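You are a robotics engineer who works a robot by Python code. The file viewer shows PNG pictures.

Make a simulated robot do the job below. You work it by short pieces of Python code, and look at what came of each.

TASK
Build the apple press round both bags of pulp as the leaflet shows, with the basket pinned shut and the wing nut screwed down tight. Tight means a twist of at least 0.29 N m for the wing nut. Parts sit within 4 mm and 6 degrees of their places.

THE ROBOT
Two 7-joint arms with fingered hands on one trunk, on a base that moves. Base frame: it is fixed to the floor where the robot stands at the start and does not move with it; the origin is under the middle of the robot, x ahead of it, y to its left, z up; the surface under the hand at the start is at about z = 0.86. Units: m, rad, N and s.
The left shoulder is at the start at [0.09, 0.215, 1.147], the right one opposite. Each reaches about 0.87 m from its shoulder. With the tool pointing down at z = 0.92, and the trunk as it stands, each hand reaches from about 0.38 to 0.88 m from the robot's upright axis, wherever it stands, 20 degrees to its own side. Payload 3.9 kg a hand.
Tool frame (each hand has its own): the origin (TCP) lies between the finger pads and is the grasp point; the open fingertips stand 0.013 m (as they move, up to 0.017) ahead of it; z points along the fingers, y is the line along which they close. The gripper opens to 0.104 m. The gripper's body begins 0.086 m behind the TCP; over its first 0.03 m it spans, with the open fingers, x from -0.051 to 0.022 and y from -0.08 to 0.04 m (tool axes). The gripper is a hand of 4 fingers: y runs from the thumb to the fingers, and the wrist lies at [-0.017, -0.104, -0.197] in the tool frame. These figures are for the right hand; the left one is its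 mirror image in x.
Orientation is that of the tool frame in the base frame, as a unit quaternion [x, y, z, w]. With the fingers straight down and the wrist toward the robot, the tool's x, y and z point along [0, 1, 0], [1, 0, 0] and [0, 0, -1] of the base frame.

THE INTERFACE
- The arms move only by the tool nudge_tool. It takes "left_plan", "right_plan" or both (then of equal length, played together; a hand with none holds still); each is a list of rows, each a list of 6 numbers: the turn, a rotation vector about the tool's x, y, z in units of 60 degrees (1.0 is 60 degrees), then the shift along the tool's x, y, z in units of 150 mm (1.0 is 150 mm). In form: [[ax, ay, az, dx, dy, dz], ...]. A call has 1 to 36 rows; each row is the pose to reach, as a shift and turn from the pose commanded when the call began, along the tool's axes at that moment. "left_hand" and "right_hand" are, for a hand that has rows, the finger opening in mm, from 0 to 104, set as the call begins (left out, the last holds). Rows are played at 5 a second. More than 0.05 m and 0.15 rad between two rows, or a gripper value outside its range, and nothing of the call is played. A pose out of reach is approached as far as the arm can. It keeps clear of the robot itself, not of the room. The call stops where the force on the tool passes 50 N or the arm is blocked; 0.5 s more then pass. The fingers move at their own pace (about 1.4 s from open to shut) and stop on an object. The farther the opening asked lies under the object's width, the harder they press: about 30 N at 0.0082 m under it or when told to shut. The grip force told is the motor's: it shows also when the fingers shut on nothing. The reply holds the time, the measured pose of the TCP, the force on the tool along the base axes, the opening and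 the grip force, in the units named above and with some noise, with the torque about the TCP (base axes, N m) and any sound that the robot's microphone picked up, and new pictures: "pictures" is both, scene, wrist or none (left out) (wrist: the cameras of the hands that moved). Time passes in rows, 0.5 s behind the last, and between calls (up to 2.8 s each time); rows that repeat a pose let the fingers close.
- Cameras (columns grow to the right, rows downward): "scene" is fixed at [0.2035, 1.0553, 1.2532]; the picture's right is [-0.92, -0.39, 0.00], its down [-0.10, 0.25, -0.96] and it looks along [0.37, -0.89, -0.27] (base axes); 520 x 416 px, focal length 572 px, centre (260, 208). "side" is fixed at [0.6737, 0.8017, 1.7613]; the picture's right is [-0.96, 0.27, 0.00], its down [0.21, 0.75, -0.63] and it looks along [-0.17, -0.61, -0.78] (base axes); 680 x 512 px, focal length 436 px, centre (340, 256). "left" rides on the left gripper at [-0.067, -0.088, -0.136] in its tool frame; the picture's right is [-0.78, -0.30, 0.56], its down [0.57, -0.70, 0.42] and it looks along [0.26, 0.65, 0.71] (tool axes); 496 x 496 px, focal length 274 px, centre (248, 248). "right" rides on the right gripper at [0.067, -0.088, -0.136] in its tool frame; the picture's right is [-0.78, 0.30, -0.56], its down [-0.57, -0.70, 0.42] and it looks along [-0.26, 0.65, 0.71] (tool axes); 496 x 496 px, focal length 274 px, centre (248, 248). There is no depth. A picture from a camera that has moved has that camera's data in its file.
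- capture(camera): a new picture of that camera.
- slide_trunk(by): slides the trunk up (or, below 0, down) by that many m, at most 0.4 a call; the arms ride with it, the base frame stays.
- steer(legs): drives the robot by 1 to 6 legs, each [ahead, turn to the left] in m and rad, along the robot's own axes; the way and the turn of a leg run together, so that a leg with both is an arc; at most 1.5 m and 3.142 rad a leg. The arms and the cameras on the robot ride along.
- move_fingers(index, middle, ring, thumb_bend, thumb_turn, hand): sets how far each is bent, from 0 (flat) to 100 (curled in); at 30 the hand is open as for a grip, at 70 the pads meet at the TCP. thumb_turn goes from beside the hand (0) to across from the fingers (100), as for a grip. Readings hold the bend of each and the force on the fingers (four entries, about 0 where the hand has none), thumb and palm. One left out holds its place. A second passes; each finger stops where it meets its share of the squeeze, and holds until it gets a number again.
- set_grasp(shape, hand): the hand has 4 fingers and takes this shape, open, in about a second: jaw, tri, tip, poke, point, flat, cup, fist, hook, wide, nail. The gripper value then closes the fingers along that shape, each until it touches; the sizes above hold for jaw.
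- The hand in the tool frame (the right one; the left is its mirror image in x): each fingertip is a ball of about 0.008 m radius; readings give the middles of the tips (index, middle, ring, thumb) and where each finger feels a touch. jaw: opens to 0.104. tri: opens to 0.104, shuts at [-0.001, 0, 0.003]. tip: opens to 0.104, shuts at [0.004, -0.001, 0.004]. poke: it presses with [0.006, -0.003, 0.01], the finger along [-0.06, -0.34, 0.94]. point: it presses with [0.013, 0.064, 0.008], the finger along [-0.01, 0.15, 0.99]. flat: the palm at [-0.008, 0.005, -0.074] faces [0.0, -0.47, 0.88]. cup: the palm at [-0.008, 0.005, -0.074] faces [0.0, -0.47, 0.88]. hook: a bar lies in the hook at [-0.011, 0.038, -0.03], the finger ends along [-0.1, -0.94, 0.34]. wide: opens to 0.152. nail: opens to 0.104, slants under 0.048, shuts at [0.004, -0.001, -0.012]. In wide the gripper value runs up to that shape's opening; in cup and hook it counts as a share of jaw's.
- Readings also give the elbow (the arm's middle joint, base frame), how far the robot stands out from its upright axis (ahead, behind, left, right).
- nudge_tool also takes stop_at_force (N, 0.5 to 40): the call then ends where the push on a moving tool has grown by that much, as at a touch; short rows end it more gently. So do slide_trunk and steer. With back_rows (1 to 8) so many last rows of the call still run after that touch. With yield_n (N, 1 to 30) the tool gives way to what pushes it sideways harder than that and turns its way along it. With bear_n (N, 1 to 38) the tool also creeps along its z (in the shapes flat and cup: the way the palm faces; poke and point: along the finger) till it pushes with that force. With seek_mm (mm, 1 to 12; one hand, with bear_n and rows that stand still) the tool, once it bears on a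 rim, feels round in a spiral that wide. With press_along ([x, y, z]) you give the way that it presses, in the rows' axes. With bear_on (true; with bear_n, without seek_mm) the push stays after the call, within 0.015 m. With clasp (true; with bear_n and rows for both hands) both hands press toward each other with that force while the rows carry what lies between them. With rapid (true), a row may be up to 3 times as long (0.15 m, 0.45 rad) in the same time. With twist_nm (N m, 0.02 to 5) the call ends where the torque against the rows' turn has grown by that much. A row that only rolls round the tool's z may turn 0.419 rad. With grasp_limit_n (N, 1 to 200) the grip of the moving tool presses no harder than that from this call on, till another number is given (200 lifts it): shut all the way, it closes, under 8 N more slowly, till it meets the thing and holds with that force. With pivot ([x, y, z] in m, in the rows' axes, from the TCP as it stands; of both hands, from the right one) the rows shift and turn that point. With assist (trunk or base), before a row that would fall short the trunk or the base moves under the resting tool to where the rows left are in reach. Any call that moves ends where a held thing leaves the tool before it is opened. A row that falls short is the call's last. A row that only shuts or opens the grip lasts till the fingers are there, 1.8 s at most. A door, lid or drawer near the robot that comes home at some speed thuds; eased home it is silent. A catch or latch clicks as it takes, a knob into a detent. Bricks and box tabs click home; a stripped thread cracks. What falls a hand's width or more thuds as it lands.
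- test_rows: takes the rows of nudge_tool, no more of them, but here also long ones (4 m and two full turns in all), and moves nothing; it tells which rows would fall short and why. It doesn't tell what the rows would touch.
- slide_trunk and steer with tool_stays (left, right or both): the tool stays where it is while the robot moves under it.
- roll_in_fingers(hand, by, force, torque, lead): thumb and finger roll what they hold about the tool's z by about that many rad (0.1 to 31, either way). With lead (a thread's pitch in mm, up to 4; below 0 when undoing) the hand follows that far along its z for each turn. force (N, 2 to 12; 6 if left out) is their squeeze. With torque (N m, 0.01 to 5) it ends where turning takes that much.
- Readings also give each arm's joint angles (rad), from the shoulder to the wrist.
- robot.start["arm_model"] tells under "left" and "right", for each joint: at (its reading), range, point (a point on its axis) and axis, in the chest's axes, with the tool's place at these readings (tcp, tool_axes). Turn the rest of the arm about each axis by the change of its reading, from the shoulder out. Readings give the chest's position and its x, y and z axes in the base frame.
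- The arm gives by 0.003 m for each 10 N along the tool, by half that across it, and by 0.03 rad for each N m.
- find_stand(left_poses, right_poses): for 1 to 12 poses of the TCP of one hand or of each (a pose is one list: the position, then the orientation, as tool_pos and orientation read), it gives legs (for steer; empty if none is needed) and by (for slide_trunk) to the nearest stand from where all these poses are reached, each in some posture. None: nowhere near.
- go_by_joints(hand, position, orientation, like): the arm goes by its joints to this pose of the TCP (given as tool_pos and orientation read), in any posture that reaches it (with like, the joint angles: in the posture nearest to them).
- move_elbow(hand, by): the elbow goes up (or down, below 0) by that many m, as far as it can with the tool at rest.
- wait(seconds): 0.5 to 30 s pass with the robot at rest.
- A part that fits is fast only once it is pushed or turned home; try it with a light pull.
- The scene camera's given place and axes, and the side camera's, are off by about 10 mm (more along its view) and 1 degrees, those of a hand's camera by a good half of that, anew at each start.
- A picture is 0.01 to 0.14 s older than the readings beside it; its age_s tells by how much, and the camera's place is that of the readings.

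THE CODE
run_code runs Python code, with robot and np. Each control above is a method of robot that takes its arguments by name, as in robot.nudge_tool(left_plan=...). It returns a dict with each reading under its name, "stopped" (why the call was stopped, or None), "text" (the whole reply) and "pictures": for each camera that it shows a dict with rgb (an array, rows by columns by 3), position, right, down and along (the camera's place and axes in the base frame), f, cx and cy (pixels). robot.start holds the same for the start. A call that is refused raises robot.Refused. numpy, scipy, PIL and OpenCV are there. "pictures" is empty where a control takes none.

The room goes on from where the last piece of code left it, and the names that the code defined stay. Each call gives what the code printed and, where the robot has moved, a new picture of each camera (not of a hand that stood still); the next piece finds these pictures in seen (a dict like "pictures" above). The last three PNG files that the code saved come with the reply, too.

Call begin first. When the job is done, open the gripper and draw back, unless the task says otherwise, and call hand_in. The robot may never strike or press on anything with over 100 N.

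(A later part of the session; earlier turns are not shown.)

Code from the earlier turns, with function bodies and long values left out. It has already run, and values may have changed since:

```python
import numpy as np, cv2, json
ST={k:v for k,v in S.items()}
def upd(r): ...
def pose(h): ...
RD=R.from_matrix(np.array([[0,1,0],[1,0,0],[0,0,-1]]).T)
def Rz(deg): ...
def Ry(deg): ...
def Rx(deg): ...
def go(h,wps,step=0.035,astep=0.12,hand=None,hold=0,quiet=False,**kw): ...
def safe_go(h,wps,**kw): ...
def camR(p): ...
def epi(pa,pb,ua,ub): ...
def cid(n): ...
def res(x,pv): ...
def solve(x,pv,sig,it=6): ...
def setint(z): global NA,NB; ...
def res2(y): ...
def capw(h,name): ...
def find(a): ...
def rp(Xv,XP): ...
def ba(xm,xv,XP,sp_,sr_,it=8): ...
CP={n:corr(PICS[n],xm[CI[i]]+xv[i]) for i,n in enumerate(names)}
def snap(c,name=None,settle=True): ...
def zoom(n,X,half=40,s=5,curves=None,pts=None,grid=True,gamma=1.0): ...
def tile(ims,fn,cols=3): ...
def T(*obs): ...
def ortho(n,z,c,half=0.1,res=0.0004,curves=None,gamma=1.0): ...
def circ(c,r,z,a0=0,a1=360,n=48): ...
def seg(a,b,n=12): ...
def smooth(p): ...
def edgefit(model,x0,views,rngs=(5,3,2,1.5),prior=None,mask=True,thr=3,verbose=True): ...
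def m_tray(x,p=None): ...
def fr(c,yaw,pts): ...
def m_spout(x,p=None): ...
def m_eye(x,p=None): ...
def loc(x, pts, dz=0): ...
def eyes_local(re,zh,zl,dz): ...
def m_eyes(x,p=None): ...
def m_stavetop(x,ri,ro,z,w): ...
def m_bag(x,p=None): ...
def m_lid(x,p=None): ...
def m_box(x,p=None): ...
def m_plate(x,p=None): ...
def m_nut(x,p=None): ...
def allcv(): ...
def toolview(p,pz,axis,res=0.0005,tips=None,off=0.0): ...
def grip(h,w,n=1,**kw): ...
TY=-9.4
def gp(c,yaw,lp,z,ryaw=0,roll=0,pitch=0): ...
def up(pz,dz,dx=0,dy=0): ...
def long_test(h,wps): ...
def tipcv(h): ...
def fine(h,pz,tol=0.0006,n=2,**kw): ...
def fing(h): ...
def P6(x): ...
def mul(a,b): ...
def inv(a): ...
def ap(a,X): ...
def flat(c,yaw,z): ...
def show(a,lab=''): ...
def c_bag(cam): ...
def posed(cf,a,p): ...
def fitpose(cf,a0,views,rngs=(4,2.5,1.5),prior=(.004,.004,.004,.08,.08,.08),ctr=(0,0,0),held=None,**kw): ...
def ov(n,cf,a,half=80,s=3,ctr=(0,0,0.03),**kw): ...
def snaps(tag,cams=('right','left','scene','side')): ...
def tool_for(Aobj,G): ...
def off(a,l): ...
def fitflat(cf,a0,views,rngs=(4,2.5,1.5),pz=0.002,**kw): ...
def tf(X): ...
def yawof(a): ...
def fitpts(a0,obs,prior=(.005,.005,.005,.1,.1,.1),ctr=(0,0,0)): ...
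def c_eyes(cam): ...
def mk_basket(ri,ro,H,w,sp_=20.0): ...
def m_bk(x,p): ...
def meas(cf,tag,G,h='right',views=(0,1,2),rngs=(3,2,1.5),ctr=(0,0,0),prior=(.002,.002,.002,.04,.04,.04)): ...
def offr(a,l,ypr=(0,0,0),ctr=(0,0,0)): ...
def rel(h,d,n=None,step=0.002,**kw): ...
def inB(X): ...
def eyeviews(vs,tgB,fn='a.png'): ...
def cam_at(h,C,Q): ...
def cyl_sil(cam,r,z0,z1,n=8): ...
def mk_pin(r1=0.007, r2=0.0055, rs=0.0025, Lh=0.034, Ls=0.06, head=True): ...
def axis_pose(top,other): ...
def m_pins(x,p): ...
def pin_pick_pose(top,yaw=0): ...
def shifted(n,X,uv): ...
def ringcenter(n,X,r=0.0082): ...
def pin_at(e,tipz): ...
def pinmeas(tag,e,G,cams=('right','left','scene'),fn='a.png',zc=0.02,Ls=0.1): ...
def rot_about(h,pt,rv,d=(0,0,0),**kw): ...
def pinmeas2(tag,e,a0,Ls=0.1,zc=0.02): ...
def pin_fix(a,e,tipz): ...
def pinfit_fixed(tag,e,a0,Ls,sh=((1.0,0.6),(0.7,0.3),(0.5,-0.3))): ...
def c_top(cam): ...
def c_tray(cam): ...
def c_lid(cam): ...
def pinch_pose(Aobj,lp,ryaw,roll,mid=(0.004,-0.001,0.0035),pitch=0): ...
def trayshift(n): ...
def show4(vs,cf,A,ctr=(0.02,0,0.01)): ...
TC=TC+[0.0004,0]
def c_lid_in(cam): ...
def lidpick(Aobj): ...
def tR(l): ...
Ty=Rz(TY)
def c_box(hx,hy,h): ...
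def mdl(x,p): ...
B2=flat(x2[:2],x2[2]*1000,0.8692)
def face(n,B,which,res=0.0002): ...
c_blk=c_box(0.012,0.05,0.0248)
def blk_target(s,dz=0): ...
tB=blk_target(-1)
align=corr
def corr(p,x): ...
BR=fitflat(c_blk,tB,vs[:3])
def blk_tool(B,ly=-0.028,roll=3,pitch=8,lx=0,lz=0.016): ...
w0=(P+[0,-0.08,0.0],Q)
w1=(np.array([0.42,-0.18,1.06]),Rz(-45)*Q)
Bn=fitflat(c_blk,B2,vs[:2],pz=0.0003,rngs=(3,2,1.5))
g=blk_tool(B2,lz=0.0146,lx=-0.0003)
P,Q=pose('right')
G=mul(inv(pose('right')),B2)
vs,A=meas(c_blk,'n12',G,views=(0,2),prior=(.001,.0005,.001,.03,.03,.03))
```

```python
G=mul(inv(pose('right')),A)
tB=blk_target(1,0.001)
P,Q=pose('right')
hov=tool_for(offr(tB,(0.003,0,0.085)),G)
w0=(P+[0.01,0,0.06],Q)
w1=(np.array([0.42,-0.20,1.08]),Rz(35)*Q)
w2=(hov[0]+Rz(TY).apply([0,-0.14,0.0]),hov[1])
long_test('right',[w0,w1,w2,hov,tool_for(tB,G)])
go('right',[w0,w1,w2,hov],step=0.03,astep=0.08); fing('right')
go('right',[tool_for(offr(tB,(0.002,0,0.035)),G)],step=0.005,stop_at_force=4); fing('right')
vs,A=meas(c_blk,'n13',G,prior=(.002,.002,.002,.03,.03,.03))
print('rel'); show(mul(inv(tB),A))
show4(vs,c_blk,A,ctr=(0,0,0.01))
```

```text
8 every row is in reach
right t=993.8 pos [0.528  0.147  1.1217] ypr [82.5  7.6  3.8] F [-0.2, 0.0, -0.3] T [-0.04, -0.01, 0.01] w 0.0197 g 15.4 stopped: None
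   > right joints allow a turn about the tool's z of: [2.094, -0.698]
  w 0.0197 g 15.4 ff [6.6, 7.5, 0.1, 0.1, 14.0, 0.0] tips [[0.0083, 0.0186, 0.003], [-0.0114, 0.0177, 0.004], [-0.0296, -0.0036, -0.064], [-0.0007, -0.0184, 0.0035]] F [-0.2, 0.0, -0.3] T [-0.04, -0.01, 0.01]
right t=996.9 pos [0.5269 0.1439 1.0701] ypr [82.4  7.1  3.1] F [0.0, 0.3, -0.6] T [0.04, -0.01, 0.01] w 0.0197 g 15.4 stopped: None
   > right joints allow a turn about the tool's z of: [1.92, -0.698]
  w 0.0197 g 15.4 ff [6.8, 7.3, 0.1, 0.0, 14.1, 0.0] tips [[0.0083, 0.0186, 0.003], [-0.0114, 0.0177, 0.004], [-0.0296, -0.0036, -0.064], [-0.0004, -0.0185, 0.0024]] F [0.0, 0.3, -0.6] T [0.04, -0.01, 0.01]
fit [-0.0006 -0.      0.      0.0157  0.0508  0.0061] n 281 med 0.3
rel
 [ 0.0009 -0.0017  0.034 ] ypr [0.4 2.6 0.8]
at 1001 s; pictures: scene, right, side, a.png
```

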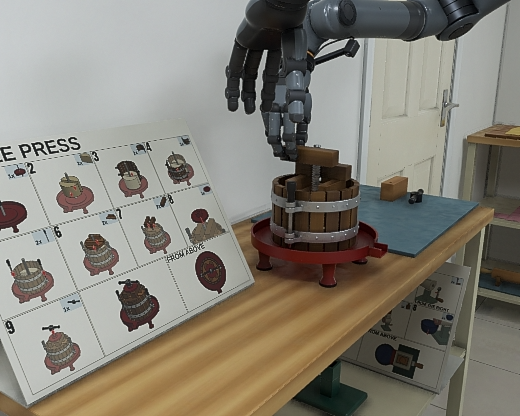

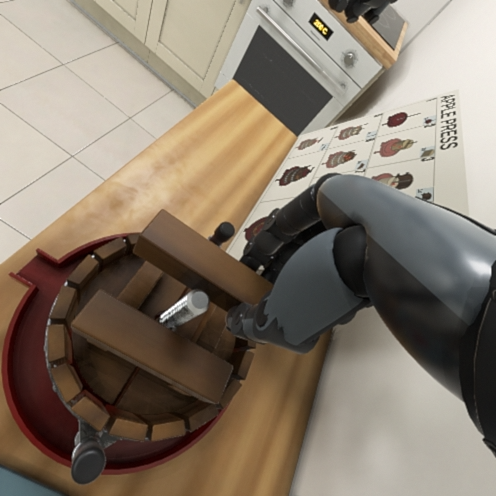

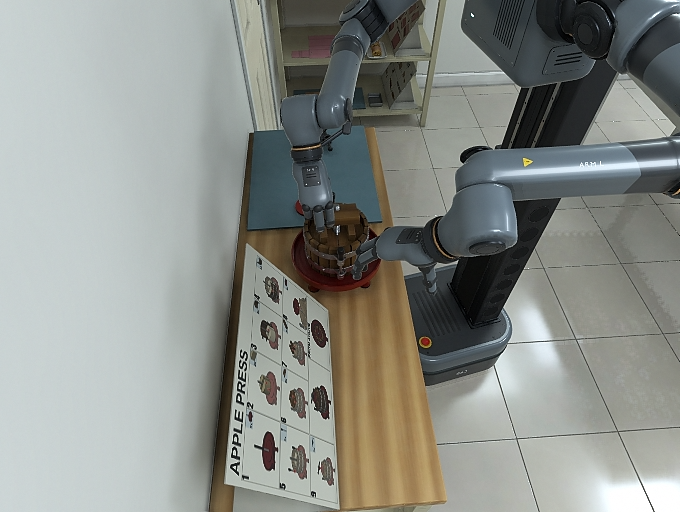

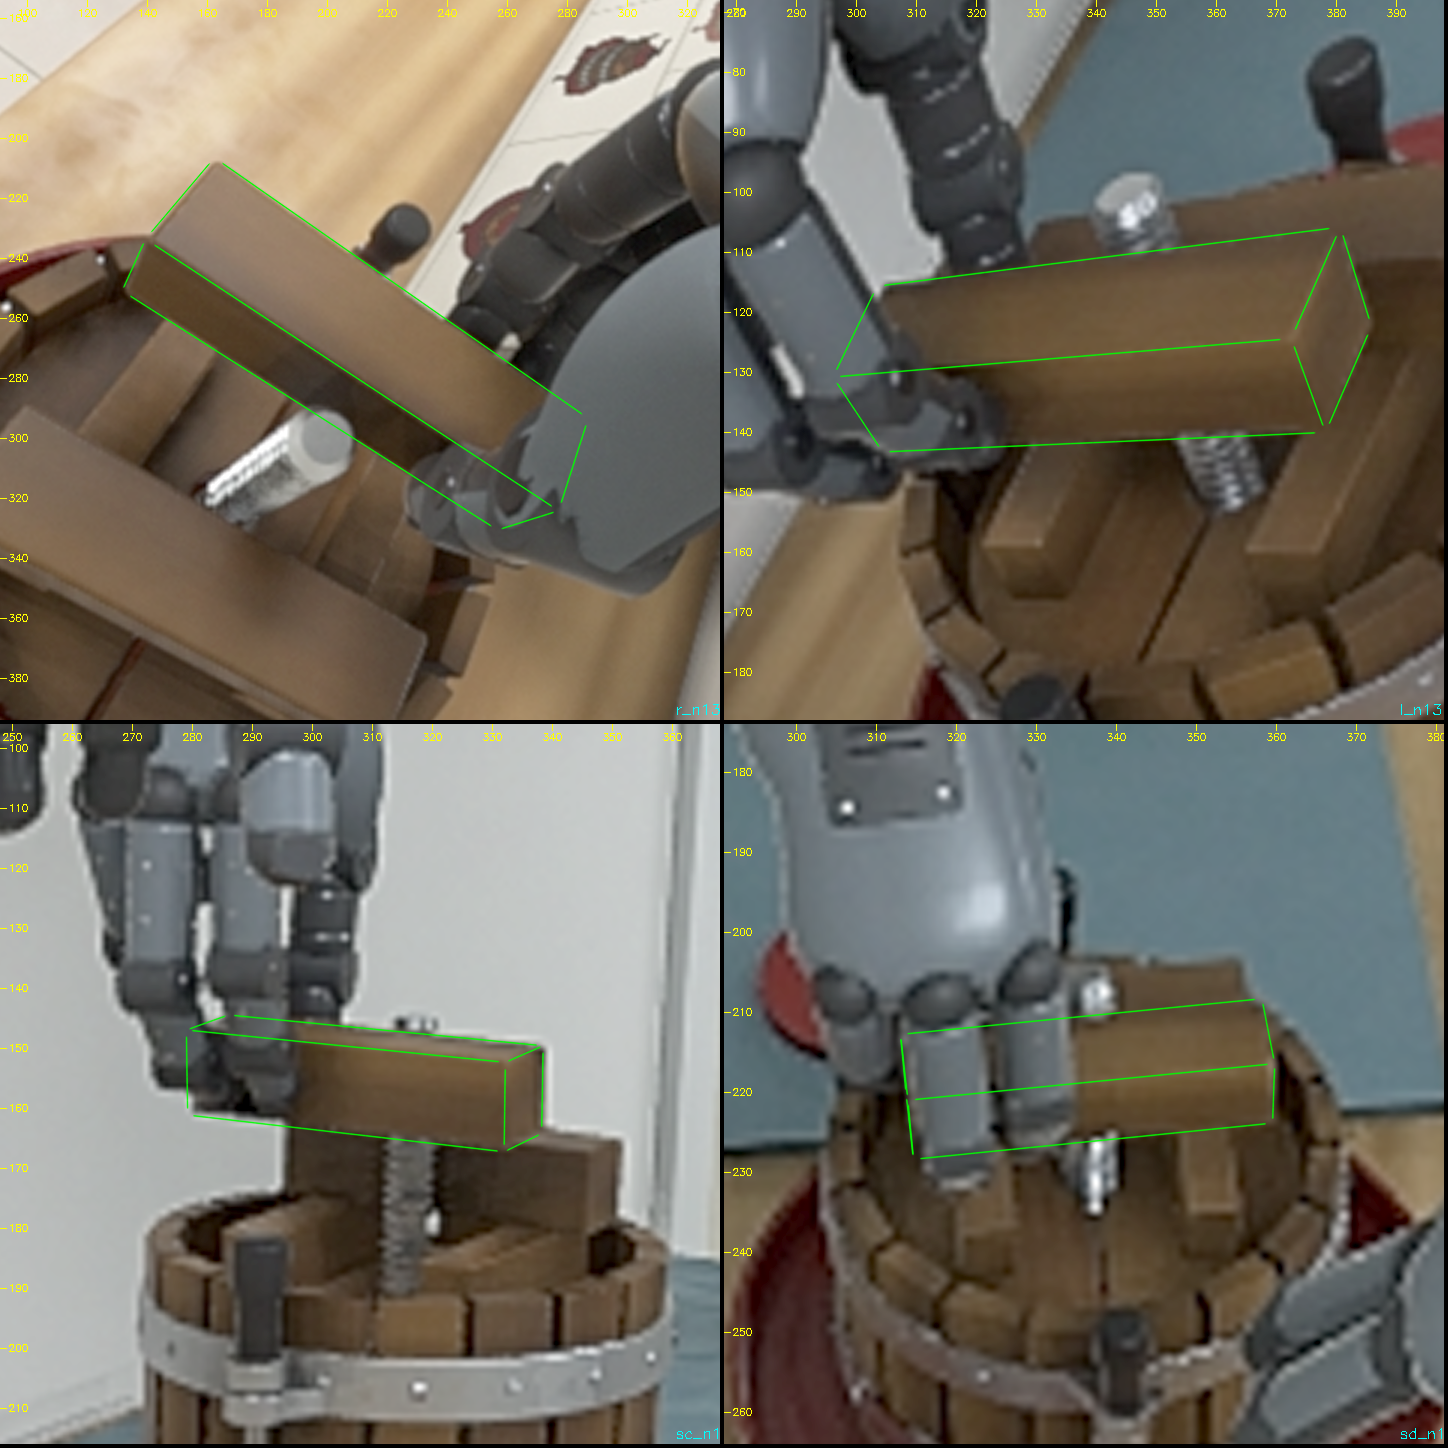

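```python
G=mul(inv(pose('right')),A)
tgt=offr(tB,(0.0005,0,0.004),(0,1.0,0))
align(A,tgt,step=0.003,stop_at_force=3.0); fing('right')
vs,A=meas(c_blk,'n14',G,prior=(.002,.002,.002,.03,.03,.03))
print('rel'); show(mul(inv(tB),A))
show4(vs,c_blk,A,ctr=(0,0,0.01))
```

```text
right t=1005.3 pos [0.5247 0.1422 1.0418] ypr [81.9  5.6  2.5] F [-0.6, 0.2, 0.0] T [0.01, 0.0, -0.01] w 0.0206 g 14.8 stopped: None
   > right joints allow a turn about the tool's z of: [1.745, -0.698]
  w 0.0206 g 14.8 ff [6.4, 8.2, 0.0, 0.0, 14.4, 0.1] tips [[0.0083, 0.0186, 0.003], [-0.0113, 0.0166, 0.0039], [-0.0296, -0.0036, -0.064], [-0.0004, -0.0185, 0.0024]] F [-0.6, 0.2, 0.0] T [0.01, 0.0, -0.01]
fit [ 0.0003  0.0002 -0.0009 -0.0206 -0.0005 -0.0037] n 274 med 0.29
rel
 [-0.0002  0.      0.0042] ypr [-0.4  1.2 -1.1]
at 1009 s; pictures: scene, right, side, a.png
```

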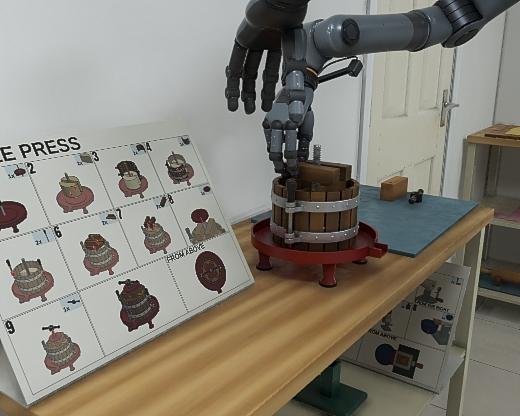

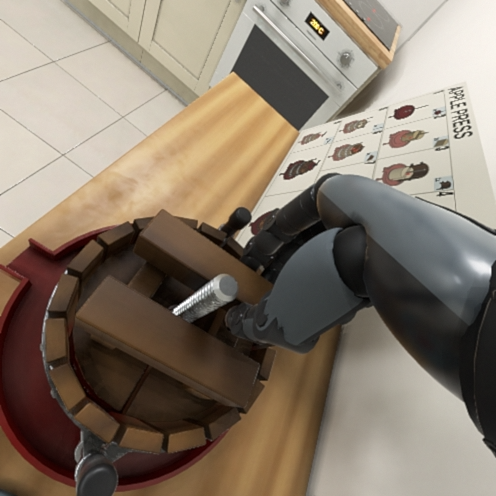

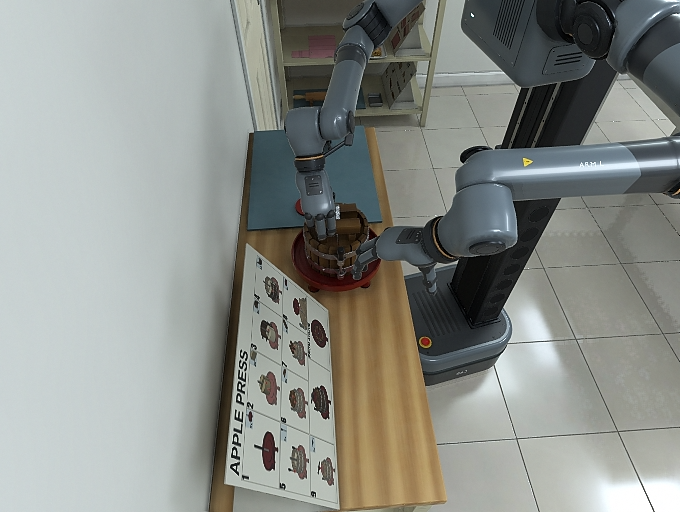

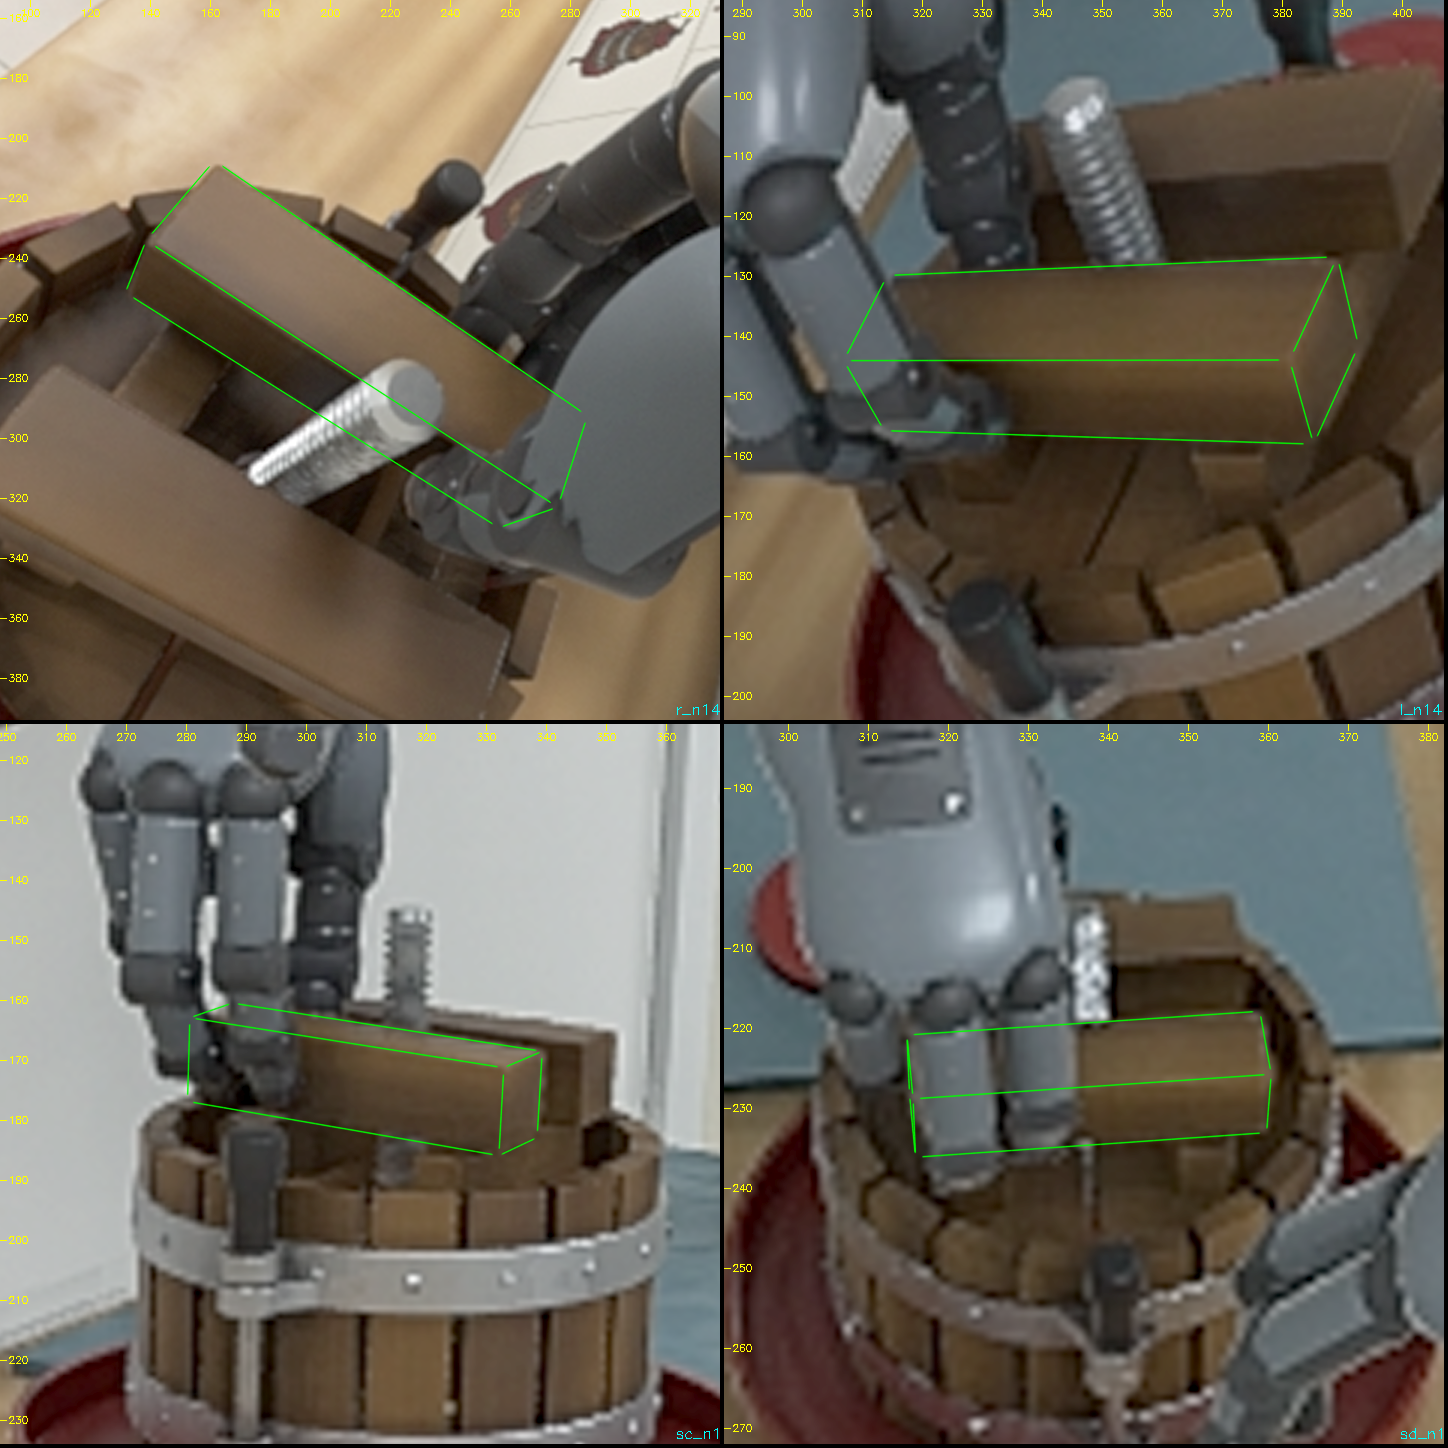

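```python
G=mul(inv(pose('right')),A)
r=align(A,offr(tB,(0.0003,0,-0.003),(0,0.8,-0.3)),step=0.0008,stop_at_force=3.0); fing('right')
vs,A=meas(c_blk,'n15',G,prior=(.002,.002,.002,.03,.03,.03))
print('rel'); d=mul(inv(tB),A); show(d); print(ST['right_mean force'])
if r['stopped'] and np.abs(d[0]).max()<0.002:
    grip('right',29,n=5); fing('right')
    P,Q=pose('right')
    go('right',[(P+Ty.apply([0.001,0,.025]),Q),(P+Ty.apply([0.008,0,.075]),Q)],step=0.005,stop_at_force=4)
    vs=snaps('n16')
    BL=fitflat(c_blk,tB,vs[:3]); show(mul(inv(tB),BL))
    BR2=fitflat(c_blk,BR,vs[:3],rngs=(2,1.5)); show(mul(inv(blk_target(-1,0.001)),BR2))
    show4(vs,c_blk,BL,ctr=(0,0,0.01))
```

```text
right t=1013.9 pos [0.5232 0.1426 1.0378] ypr [82.1  4.9  3.1] F [0.8, -0.5, 1.8] T [-0.04, -0.01, -0.01] w 0.0202 g 14.8 stopped: stopped in row 10 (right hand): the force on the tool changed by as much as was asked; the commanded pose now lies on the row's line, as far along as the tool got
   > right joints allow a turn about the tool's z of: [1.745, -0.524]
   > stopped in row 10 (right hand): the force on the tool changed by as much as was asked; the commanded pose now lies on the row's line, as far along as the tool got
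  w 0.0202 g 14.8 ff [7.0, 7.2, 0.0, 0.1, 14.2, 0.1] tips [[0.0083, 0.0186, 0.003], [-0.011, 0.0184, 0.0037], [-0.0296, -0.0036, -0.064], [-0.0004, -0.0185, 0.0024]] F [0.8, -0.5, 1.8] T [-0.04, -0.01, -0.01]
fit [ 0.0007 -0.0011  0.0003  0.0091  0.0042  0.0038] n 274 med 0.26
rel
 [0.0008 0.0009 0.0008] ypr [0.  0.8 0.1]
[0.11, -0.43, 0.74]
  w 0.028 g 0.1 ff [0.0, 0.0, 0.0, 0.0, 0.0, 0.0] tips [[0.0088, 0.0228, 0.0037], [-0.0108, 0.0223, 0.0035], [-0.0303, -0.0078, -0.0538], [0.0008, -0.0235, 0.0027]] F [0.7, 0.5, 0.0] T [0.01, -0.01, -0.02]
right t=1024.9 pos [0.5316 0.1428 1.1129] ypr [82.1  4.8  3. ] F [-0.1, 0.0, -0.1] T [0.0, 0.03, 0.01] w 0.028 g 0.0 stopped: None
   > right joints allow a turn about the tool's z of: [1.92, -0.873]
fit [ 0.0009  0.0001  0.0006  0.      0.     -0.0057] n 314 med 0.27
 [0.0009 0.0001 0.0006] ypr [-0.3  0.   0. ]
fit [ 0.0004 -0.0002  0.0001  0.      0.      0.0017] n 310 med 0.28
 [-0.0002  0.0001  0.0004] ypr [0.3 0.  0. ]
at 1029 s; pictures: scene, right, side, a.png
```

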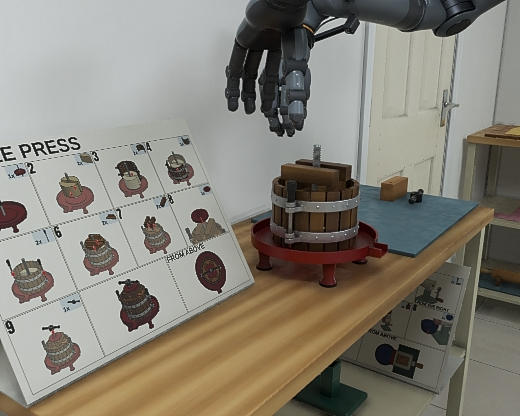

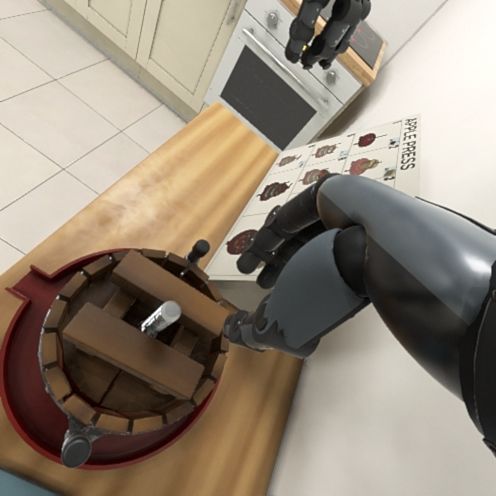

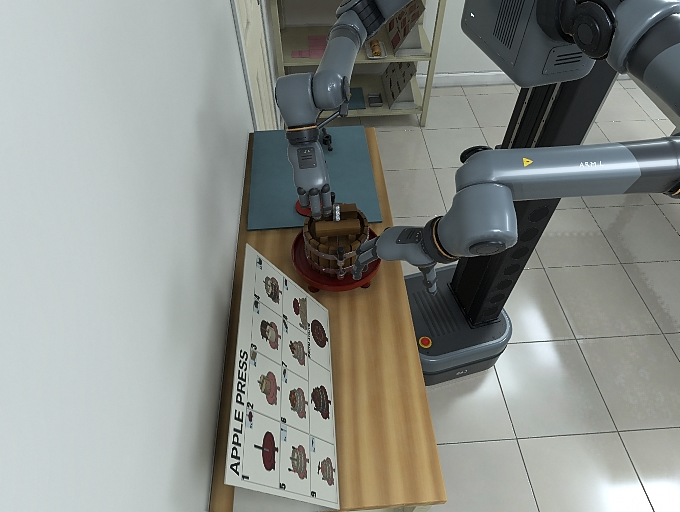

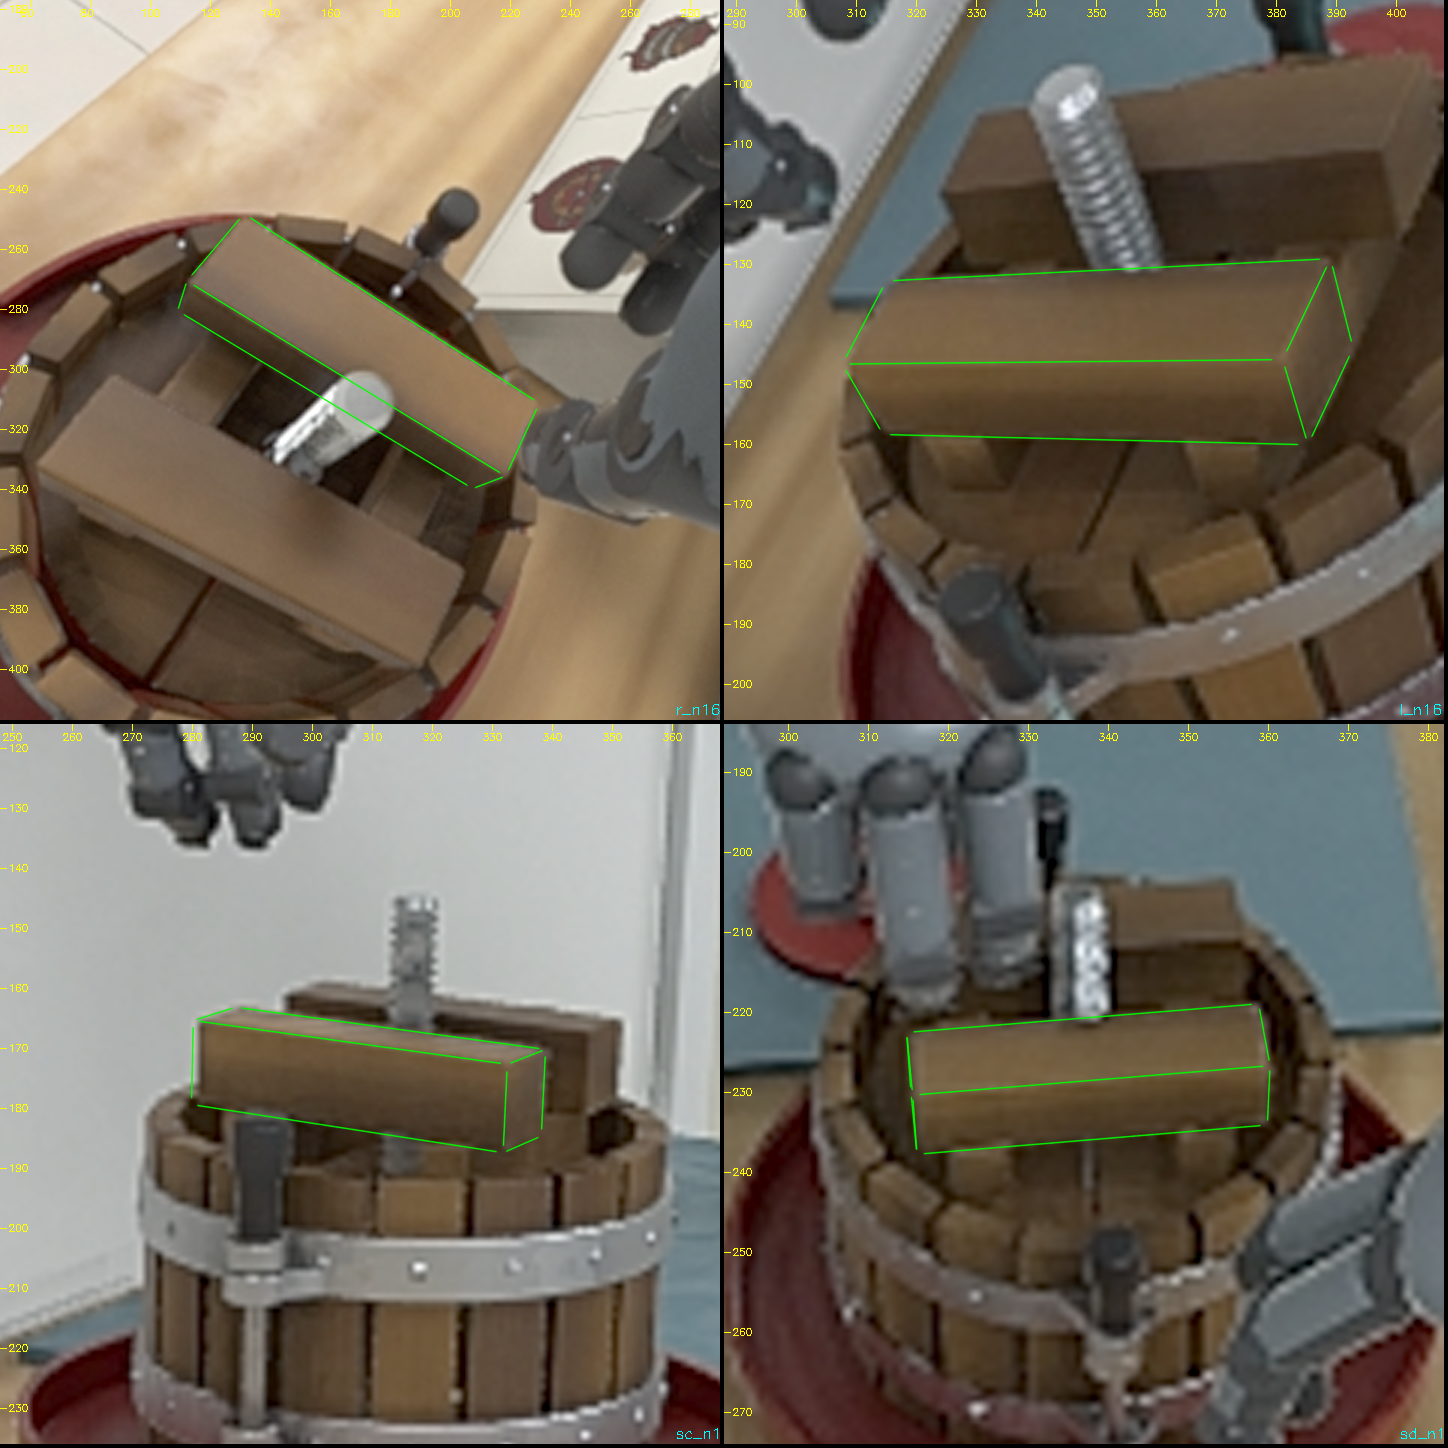

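```python
P,Q=pose('right')
w0=(P+[-0.01,-0.12,0.01],Rz(60)*RD)
w1=(np.array([0.5132,-0.12,1.05]),Rz(10)*RD)
w2=(np.array([0.5132,-0.125,0.925]),Rz(10)*RD)
safe_go('right',[w0,w1,w2],hand=48,step=0.03,astep=0.1); fing('right')
vs=snaps('q1')
tile([zoom(vs[0],[0.5132,-0.0997,0.88],72,5,gamma=.7),zoom(vs[1],[0.5132,-0.0997,0.88],36,10,gamma=.7),zoom(vs[3],[0.5132,-0.0997,0.88],36,10,gamma=.7)],'a.png',2)
```

```text
right t=1035.8 pos [ 0.5135 -0.1269  0.9257] ypr [10.4 -0.1  0.1] F [-0.4, 0.3, 1.1] T [0.02, -0.03, 0.02] w 0.046 g 0.1 stopped: None
   > right joints allow a turn about the tool's z of: [1.571, -0.873]
  w 0.046 g 0.1 ff [0.0, 0.0, 0.0, 0.0, 0.0, 0.0] tips [[0.0105, 0.0318, 0.0039], [-0.0104, 0.0306, 0.0044], [-0.0303, -0.0078, -0.0538], [0.0, -0.0329, 0.0025]] F [-0.4, 0.3, 1.1] T [0.02, -0.03, 0.02]
at 1040 s; pictures: scene, right, side, a.png
```

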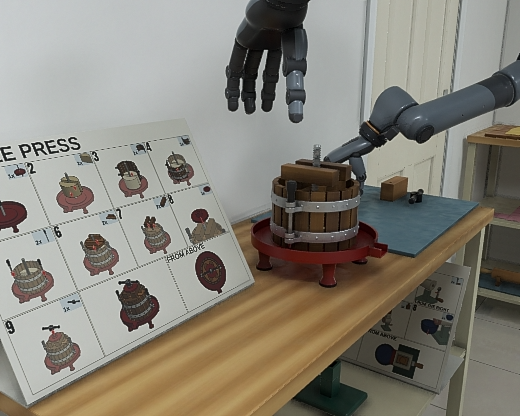

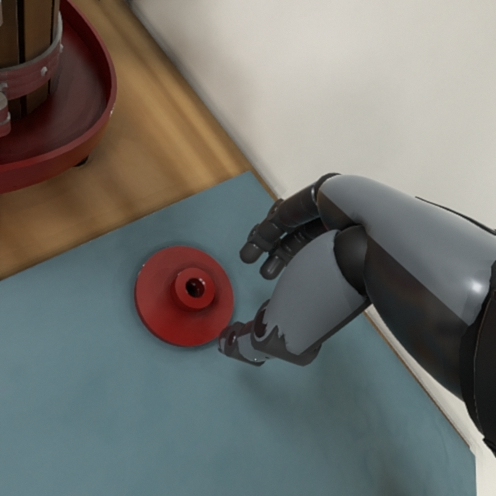

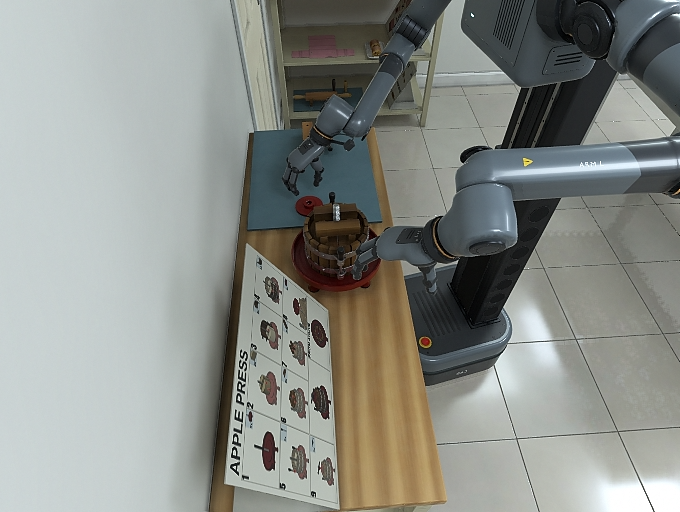

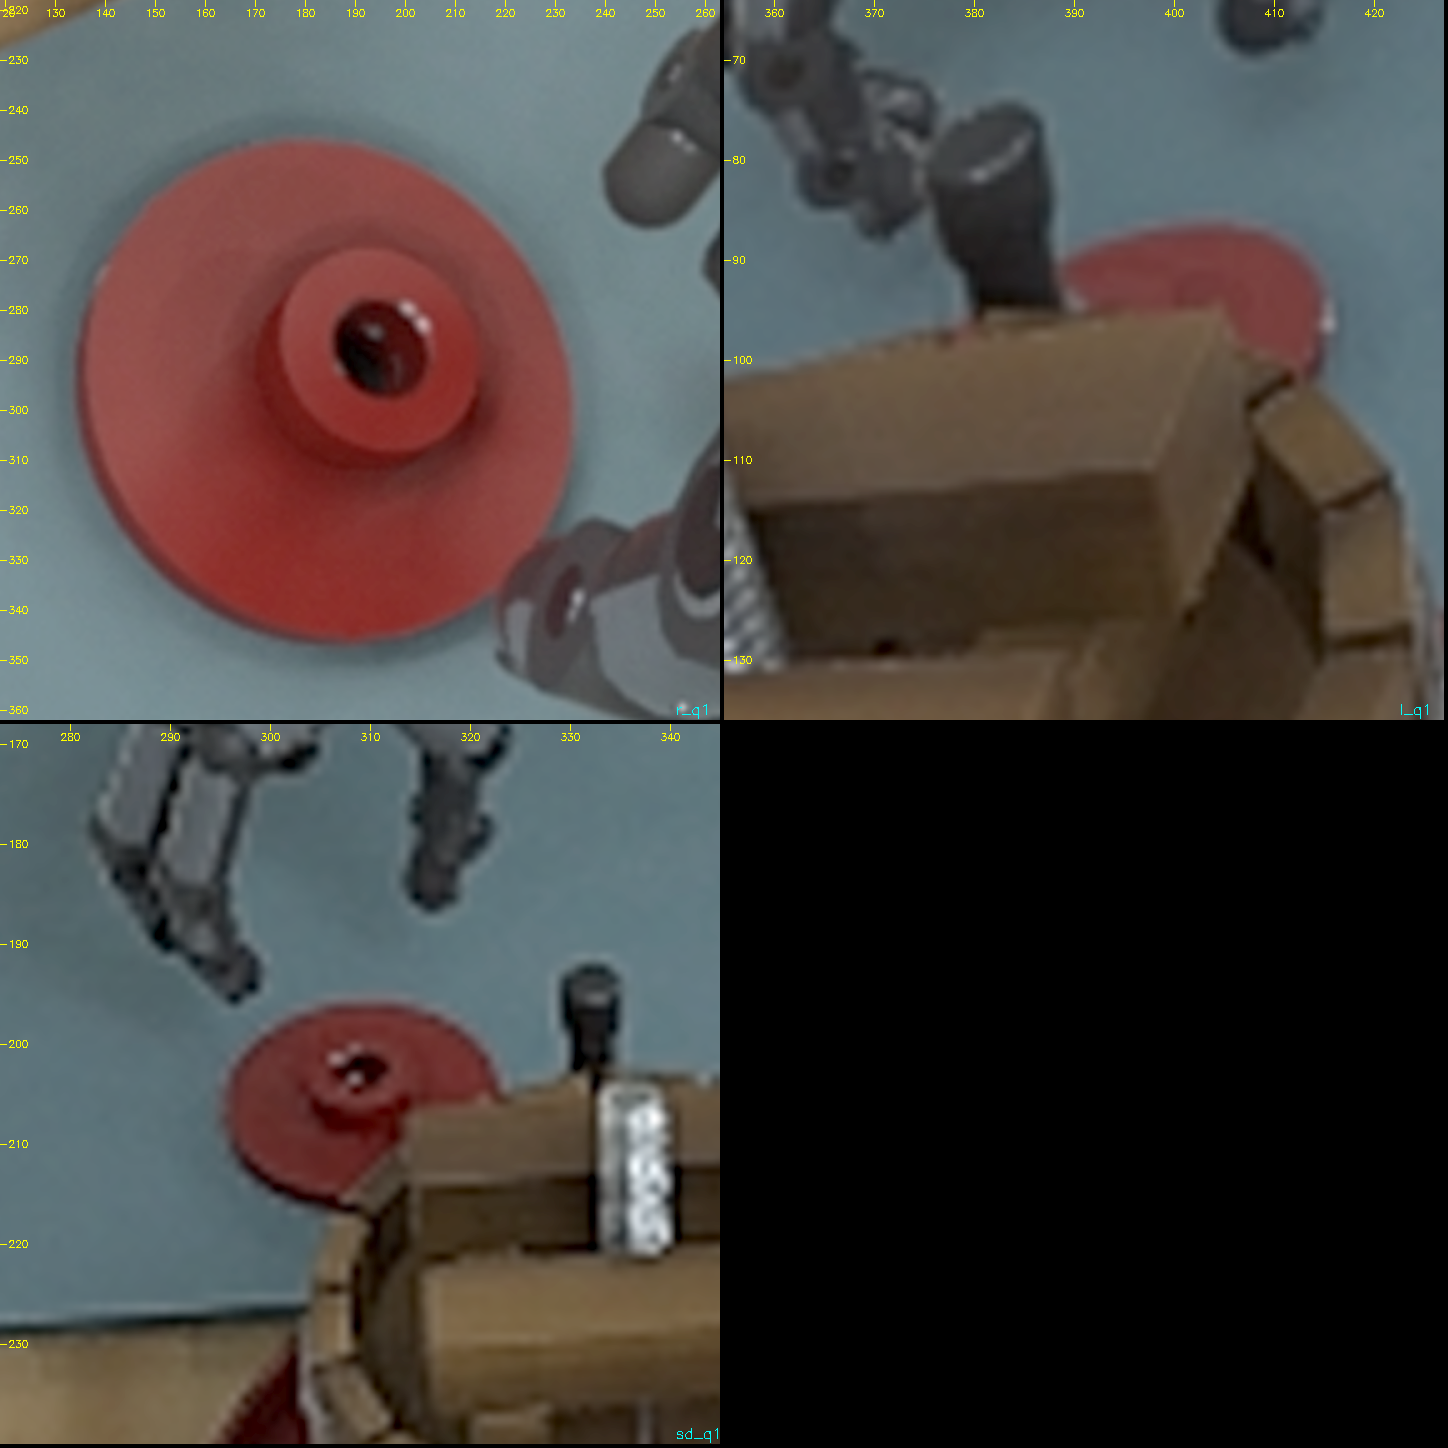

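```python
def mk_plate(Rd=0.04,hd=0.007,Rh=0.016,hh=0.0185,rh=0.0075):
    def cf(cam):
        a=np.degrees(np.arctan2(cam[1],cam[0])); d=np.hypot(cam[0],cam[1])
        bd=np.degrees(np.arccos(min(Rd/d,0.999))); bh=np.degrees(np.arccos(min(Rh/d,0.999)))
        out=[circ((0,0),Rd,hd,n=60), circ((0,0),Rd,0,a-bd+8,a+bd-8,24) if bd>15 else None,
             circ((0,0),Rh,hh,n=30), circ((0,0),Rh,hd,a-bh+8,a+bh-8,12) if bh>15 else None, circ((0,0),rh,hh,n=20)]
        return out
    return cf
def mdl(x,p): return posed(mk_plate(*x[3:8]),flat(x[:2],0,x[2]),p)
views=['r_q1','r_m2','r_n11','r_n12','r_n5','r_n6','sd_m2']
xp=edgefit(mdl,[0.5132,-0.0997,0.8692,0.04,0.007,0.016,0.0185,0.0075],views,rngs=(3,2,1.5,1),prior=[.003,.003,.001,.002,.002,.002,.003,.002])
c_plate=mk_plate(*xp[3:8]); PL=flat(xp[:2],0,xp[2])
tile([ov(n,c_plate,PL,72,5,ctr=(0,0,0.01)) for n in ['r_q1','r_n11','r_n5']]+[ov('r_m2',c_plate,PL,36,10,ctr=(0,0,0.01))],'a.png',2)
# spindle radius, top
def msp(x,p):
    a=flat(x[:2],0,0)
    return posed(lambda cam:cyl_sil(cam,x[2],1.052,1.074,12)+[circ((0,0),x[4],x[3],n=20)],a,p)
xs=edgefit(msp,[TC[0],TC[1],0.007,1.079,0.0058],['r_n16','r_n14','r_n10','r_n8','r_m1','r_m2','l_n16','l_n10','sc_n16'],rngs=(3,2,1.5),prior=[.003,.003,.002,.002,.002])
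tile([zoom(n,[TC[0],TC[1],1.065],36,10,curves=[c for c in msp(xs,CP[n]) if c is not None]) for n in ['r_n16','r_n14','r_n8','r_m1','l_n10','sc_n16']],'b.png',3)
```

```text
fit [ 0.5132 -0.1001  0.8707  0.04    0.0061  0.016   0.0168  0.0073] n 535 med 0.24
fit [0.493  0.1227 0.0071 1.0787 0.0072] n 330 med 0.26
at 1040 s; pictures: a.png
```

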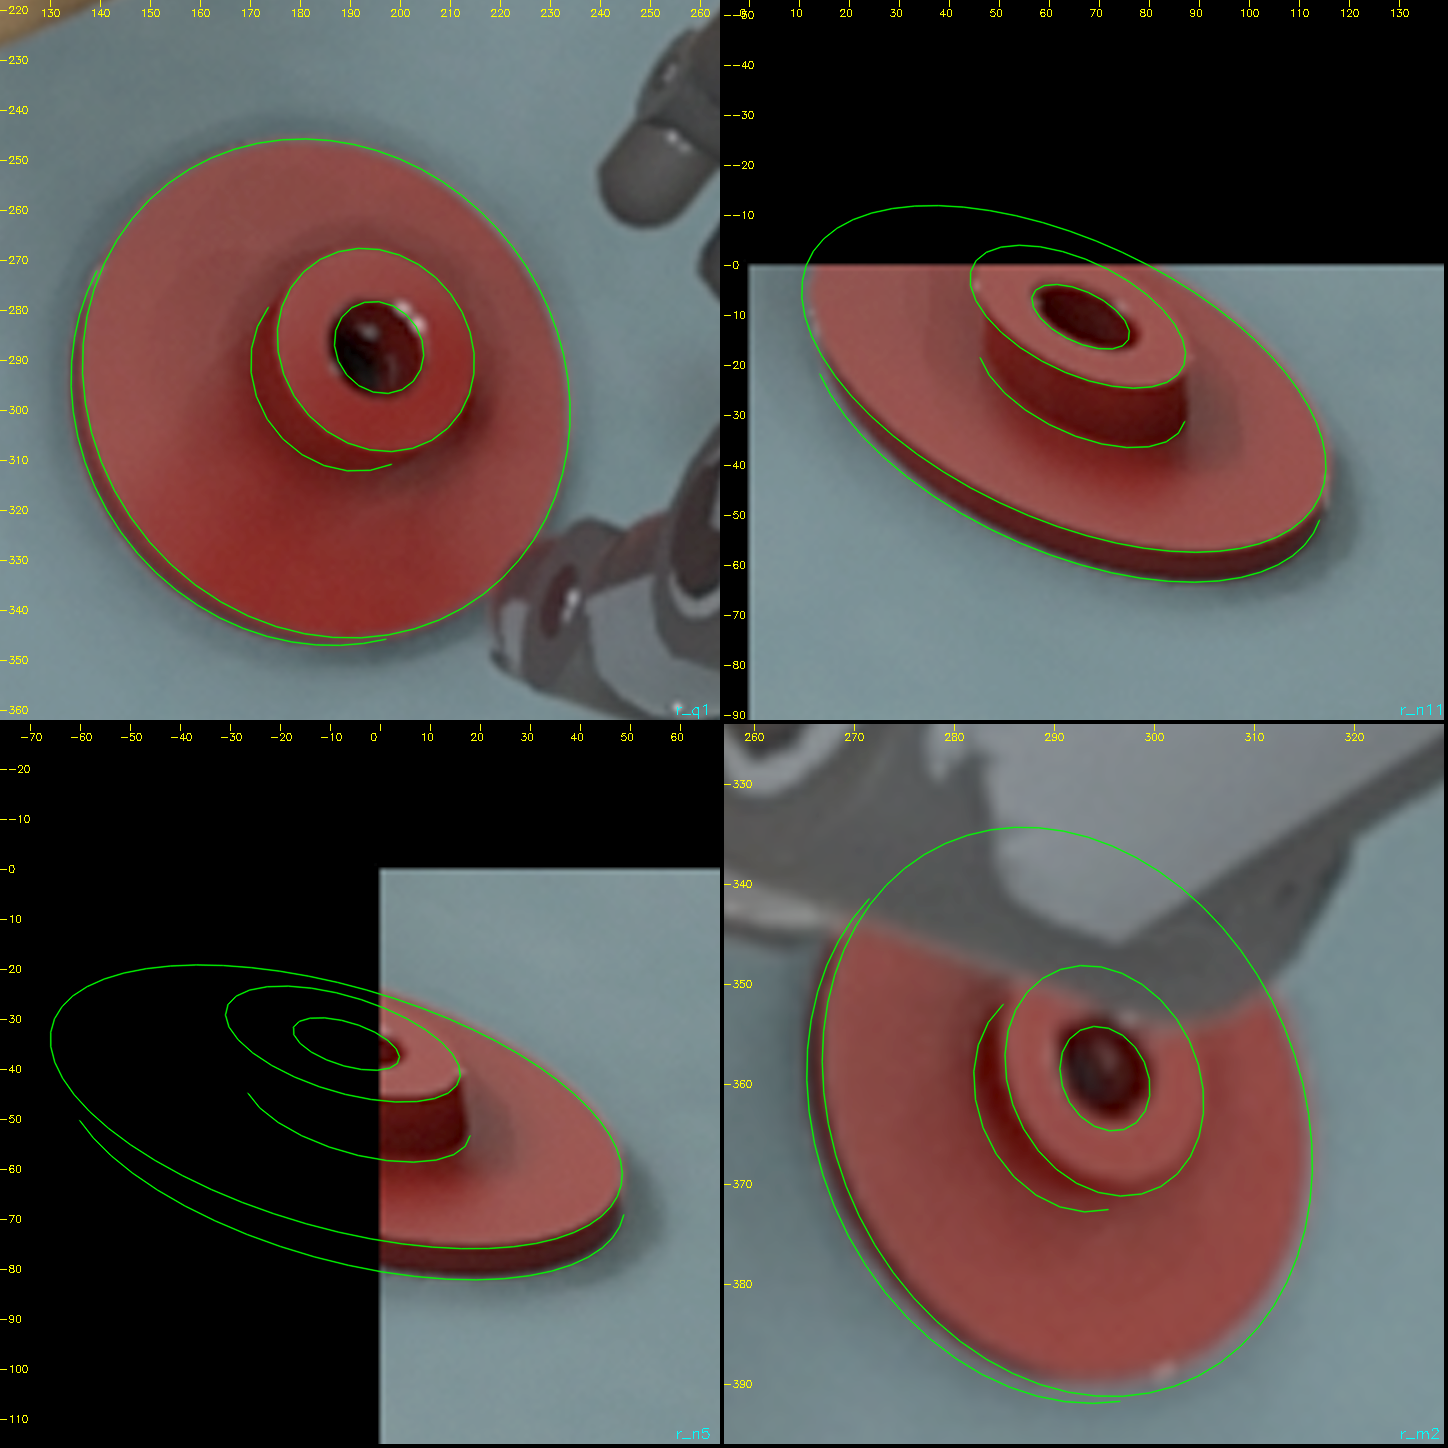

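```python
c_plate=mk_plate(0.04,0.006,0.016,0.0172,0.0074); PL=flat((0.5132,-0.1001),0,0.8703)
Qp=Rz(10)*RD*Rx(-1.8)
g=(np.array([0.5132,-0.1001,0.8763+0.008])-Qp.apply([-0.001,0.0,0.0035]),Qp)
go('right',[up(g,0.03),up(g,0.006)],hand=44,step=0.005,stop_at_force=4)
P,Q=pose('right'); print('err',up(g,0.006)[0]-P); fing('right')
vs=snaps('q2',('right','side'))
Pn=fitpose(c_plate,PL,vs[:1],rngs=(3,2,1.5),prior=(.003,.003,.001,1e-4,1e-4,1e-4)); show(Pn); print('hub in tool',ap(inv(pose('right')),ap(Pn,np.array([0,0,0.014]))))
tile([ov(vs[0],c_plate,Pn,72,5,ctr=(0,0,0.01)),ov(vs[1],c_plate,Pn,36,10,ctr=(0,0,0.01))],'a.png',2)
```

```text
right t=1044.6 pos [ 0.5132 -0.0975  0.891 ] ypr [ 9.8 -1.5 -0.1] F [0.4, -0.4, 0.8] T [-0.03, 0.0, 0.0] w 0.0444 g 0.2 stopped: None
   > right joints allow a turn about the tool's z of: [1.222, -0.873]
err [-0.0003 -0.0016  0.0028]
  w 0.0444 g 0.2 ff [0.0, 0.0, 0.0, 0.1, 0.1, 0.0] tips [[0.0099, 0.03, 0.004], [-0.011, 0.0297, 0.0035], [-0.0303, -0.0078, -0.0538], [0.0001, -0.0313, 0.0028]] F [0.4, -0.4, 0.8] T [-0.03, 0.0, 0.0]
fit [ 0.0015 -0.0001 -0.0005 -0.      0.      0.    ] n 68 med 0.12
 [ 0.5147 -0.1002  0.8698] ypr [ 0.  0. -0.]
hub in tool [-0.0031  0.0007  0.0073]
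at 1048 s; pictures: scene, right, side, a.png
```

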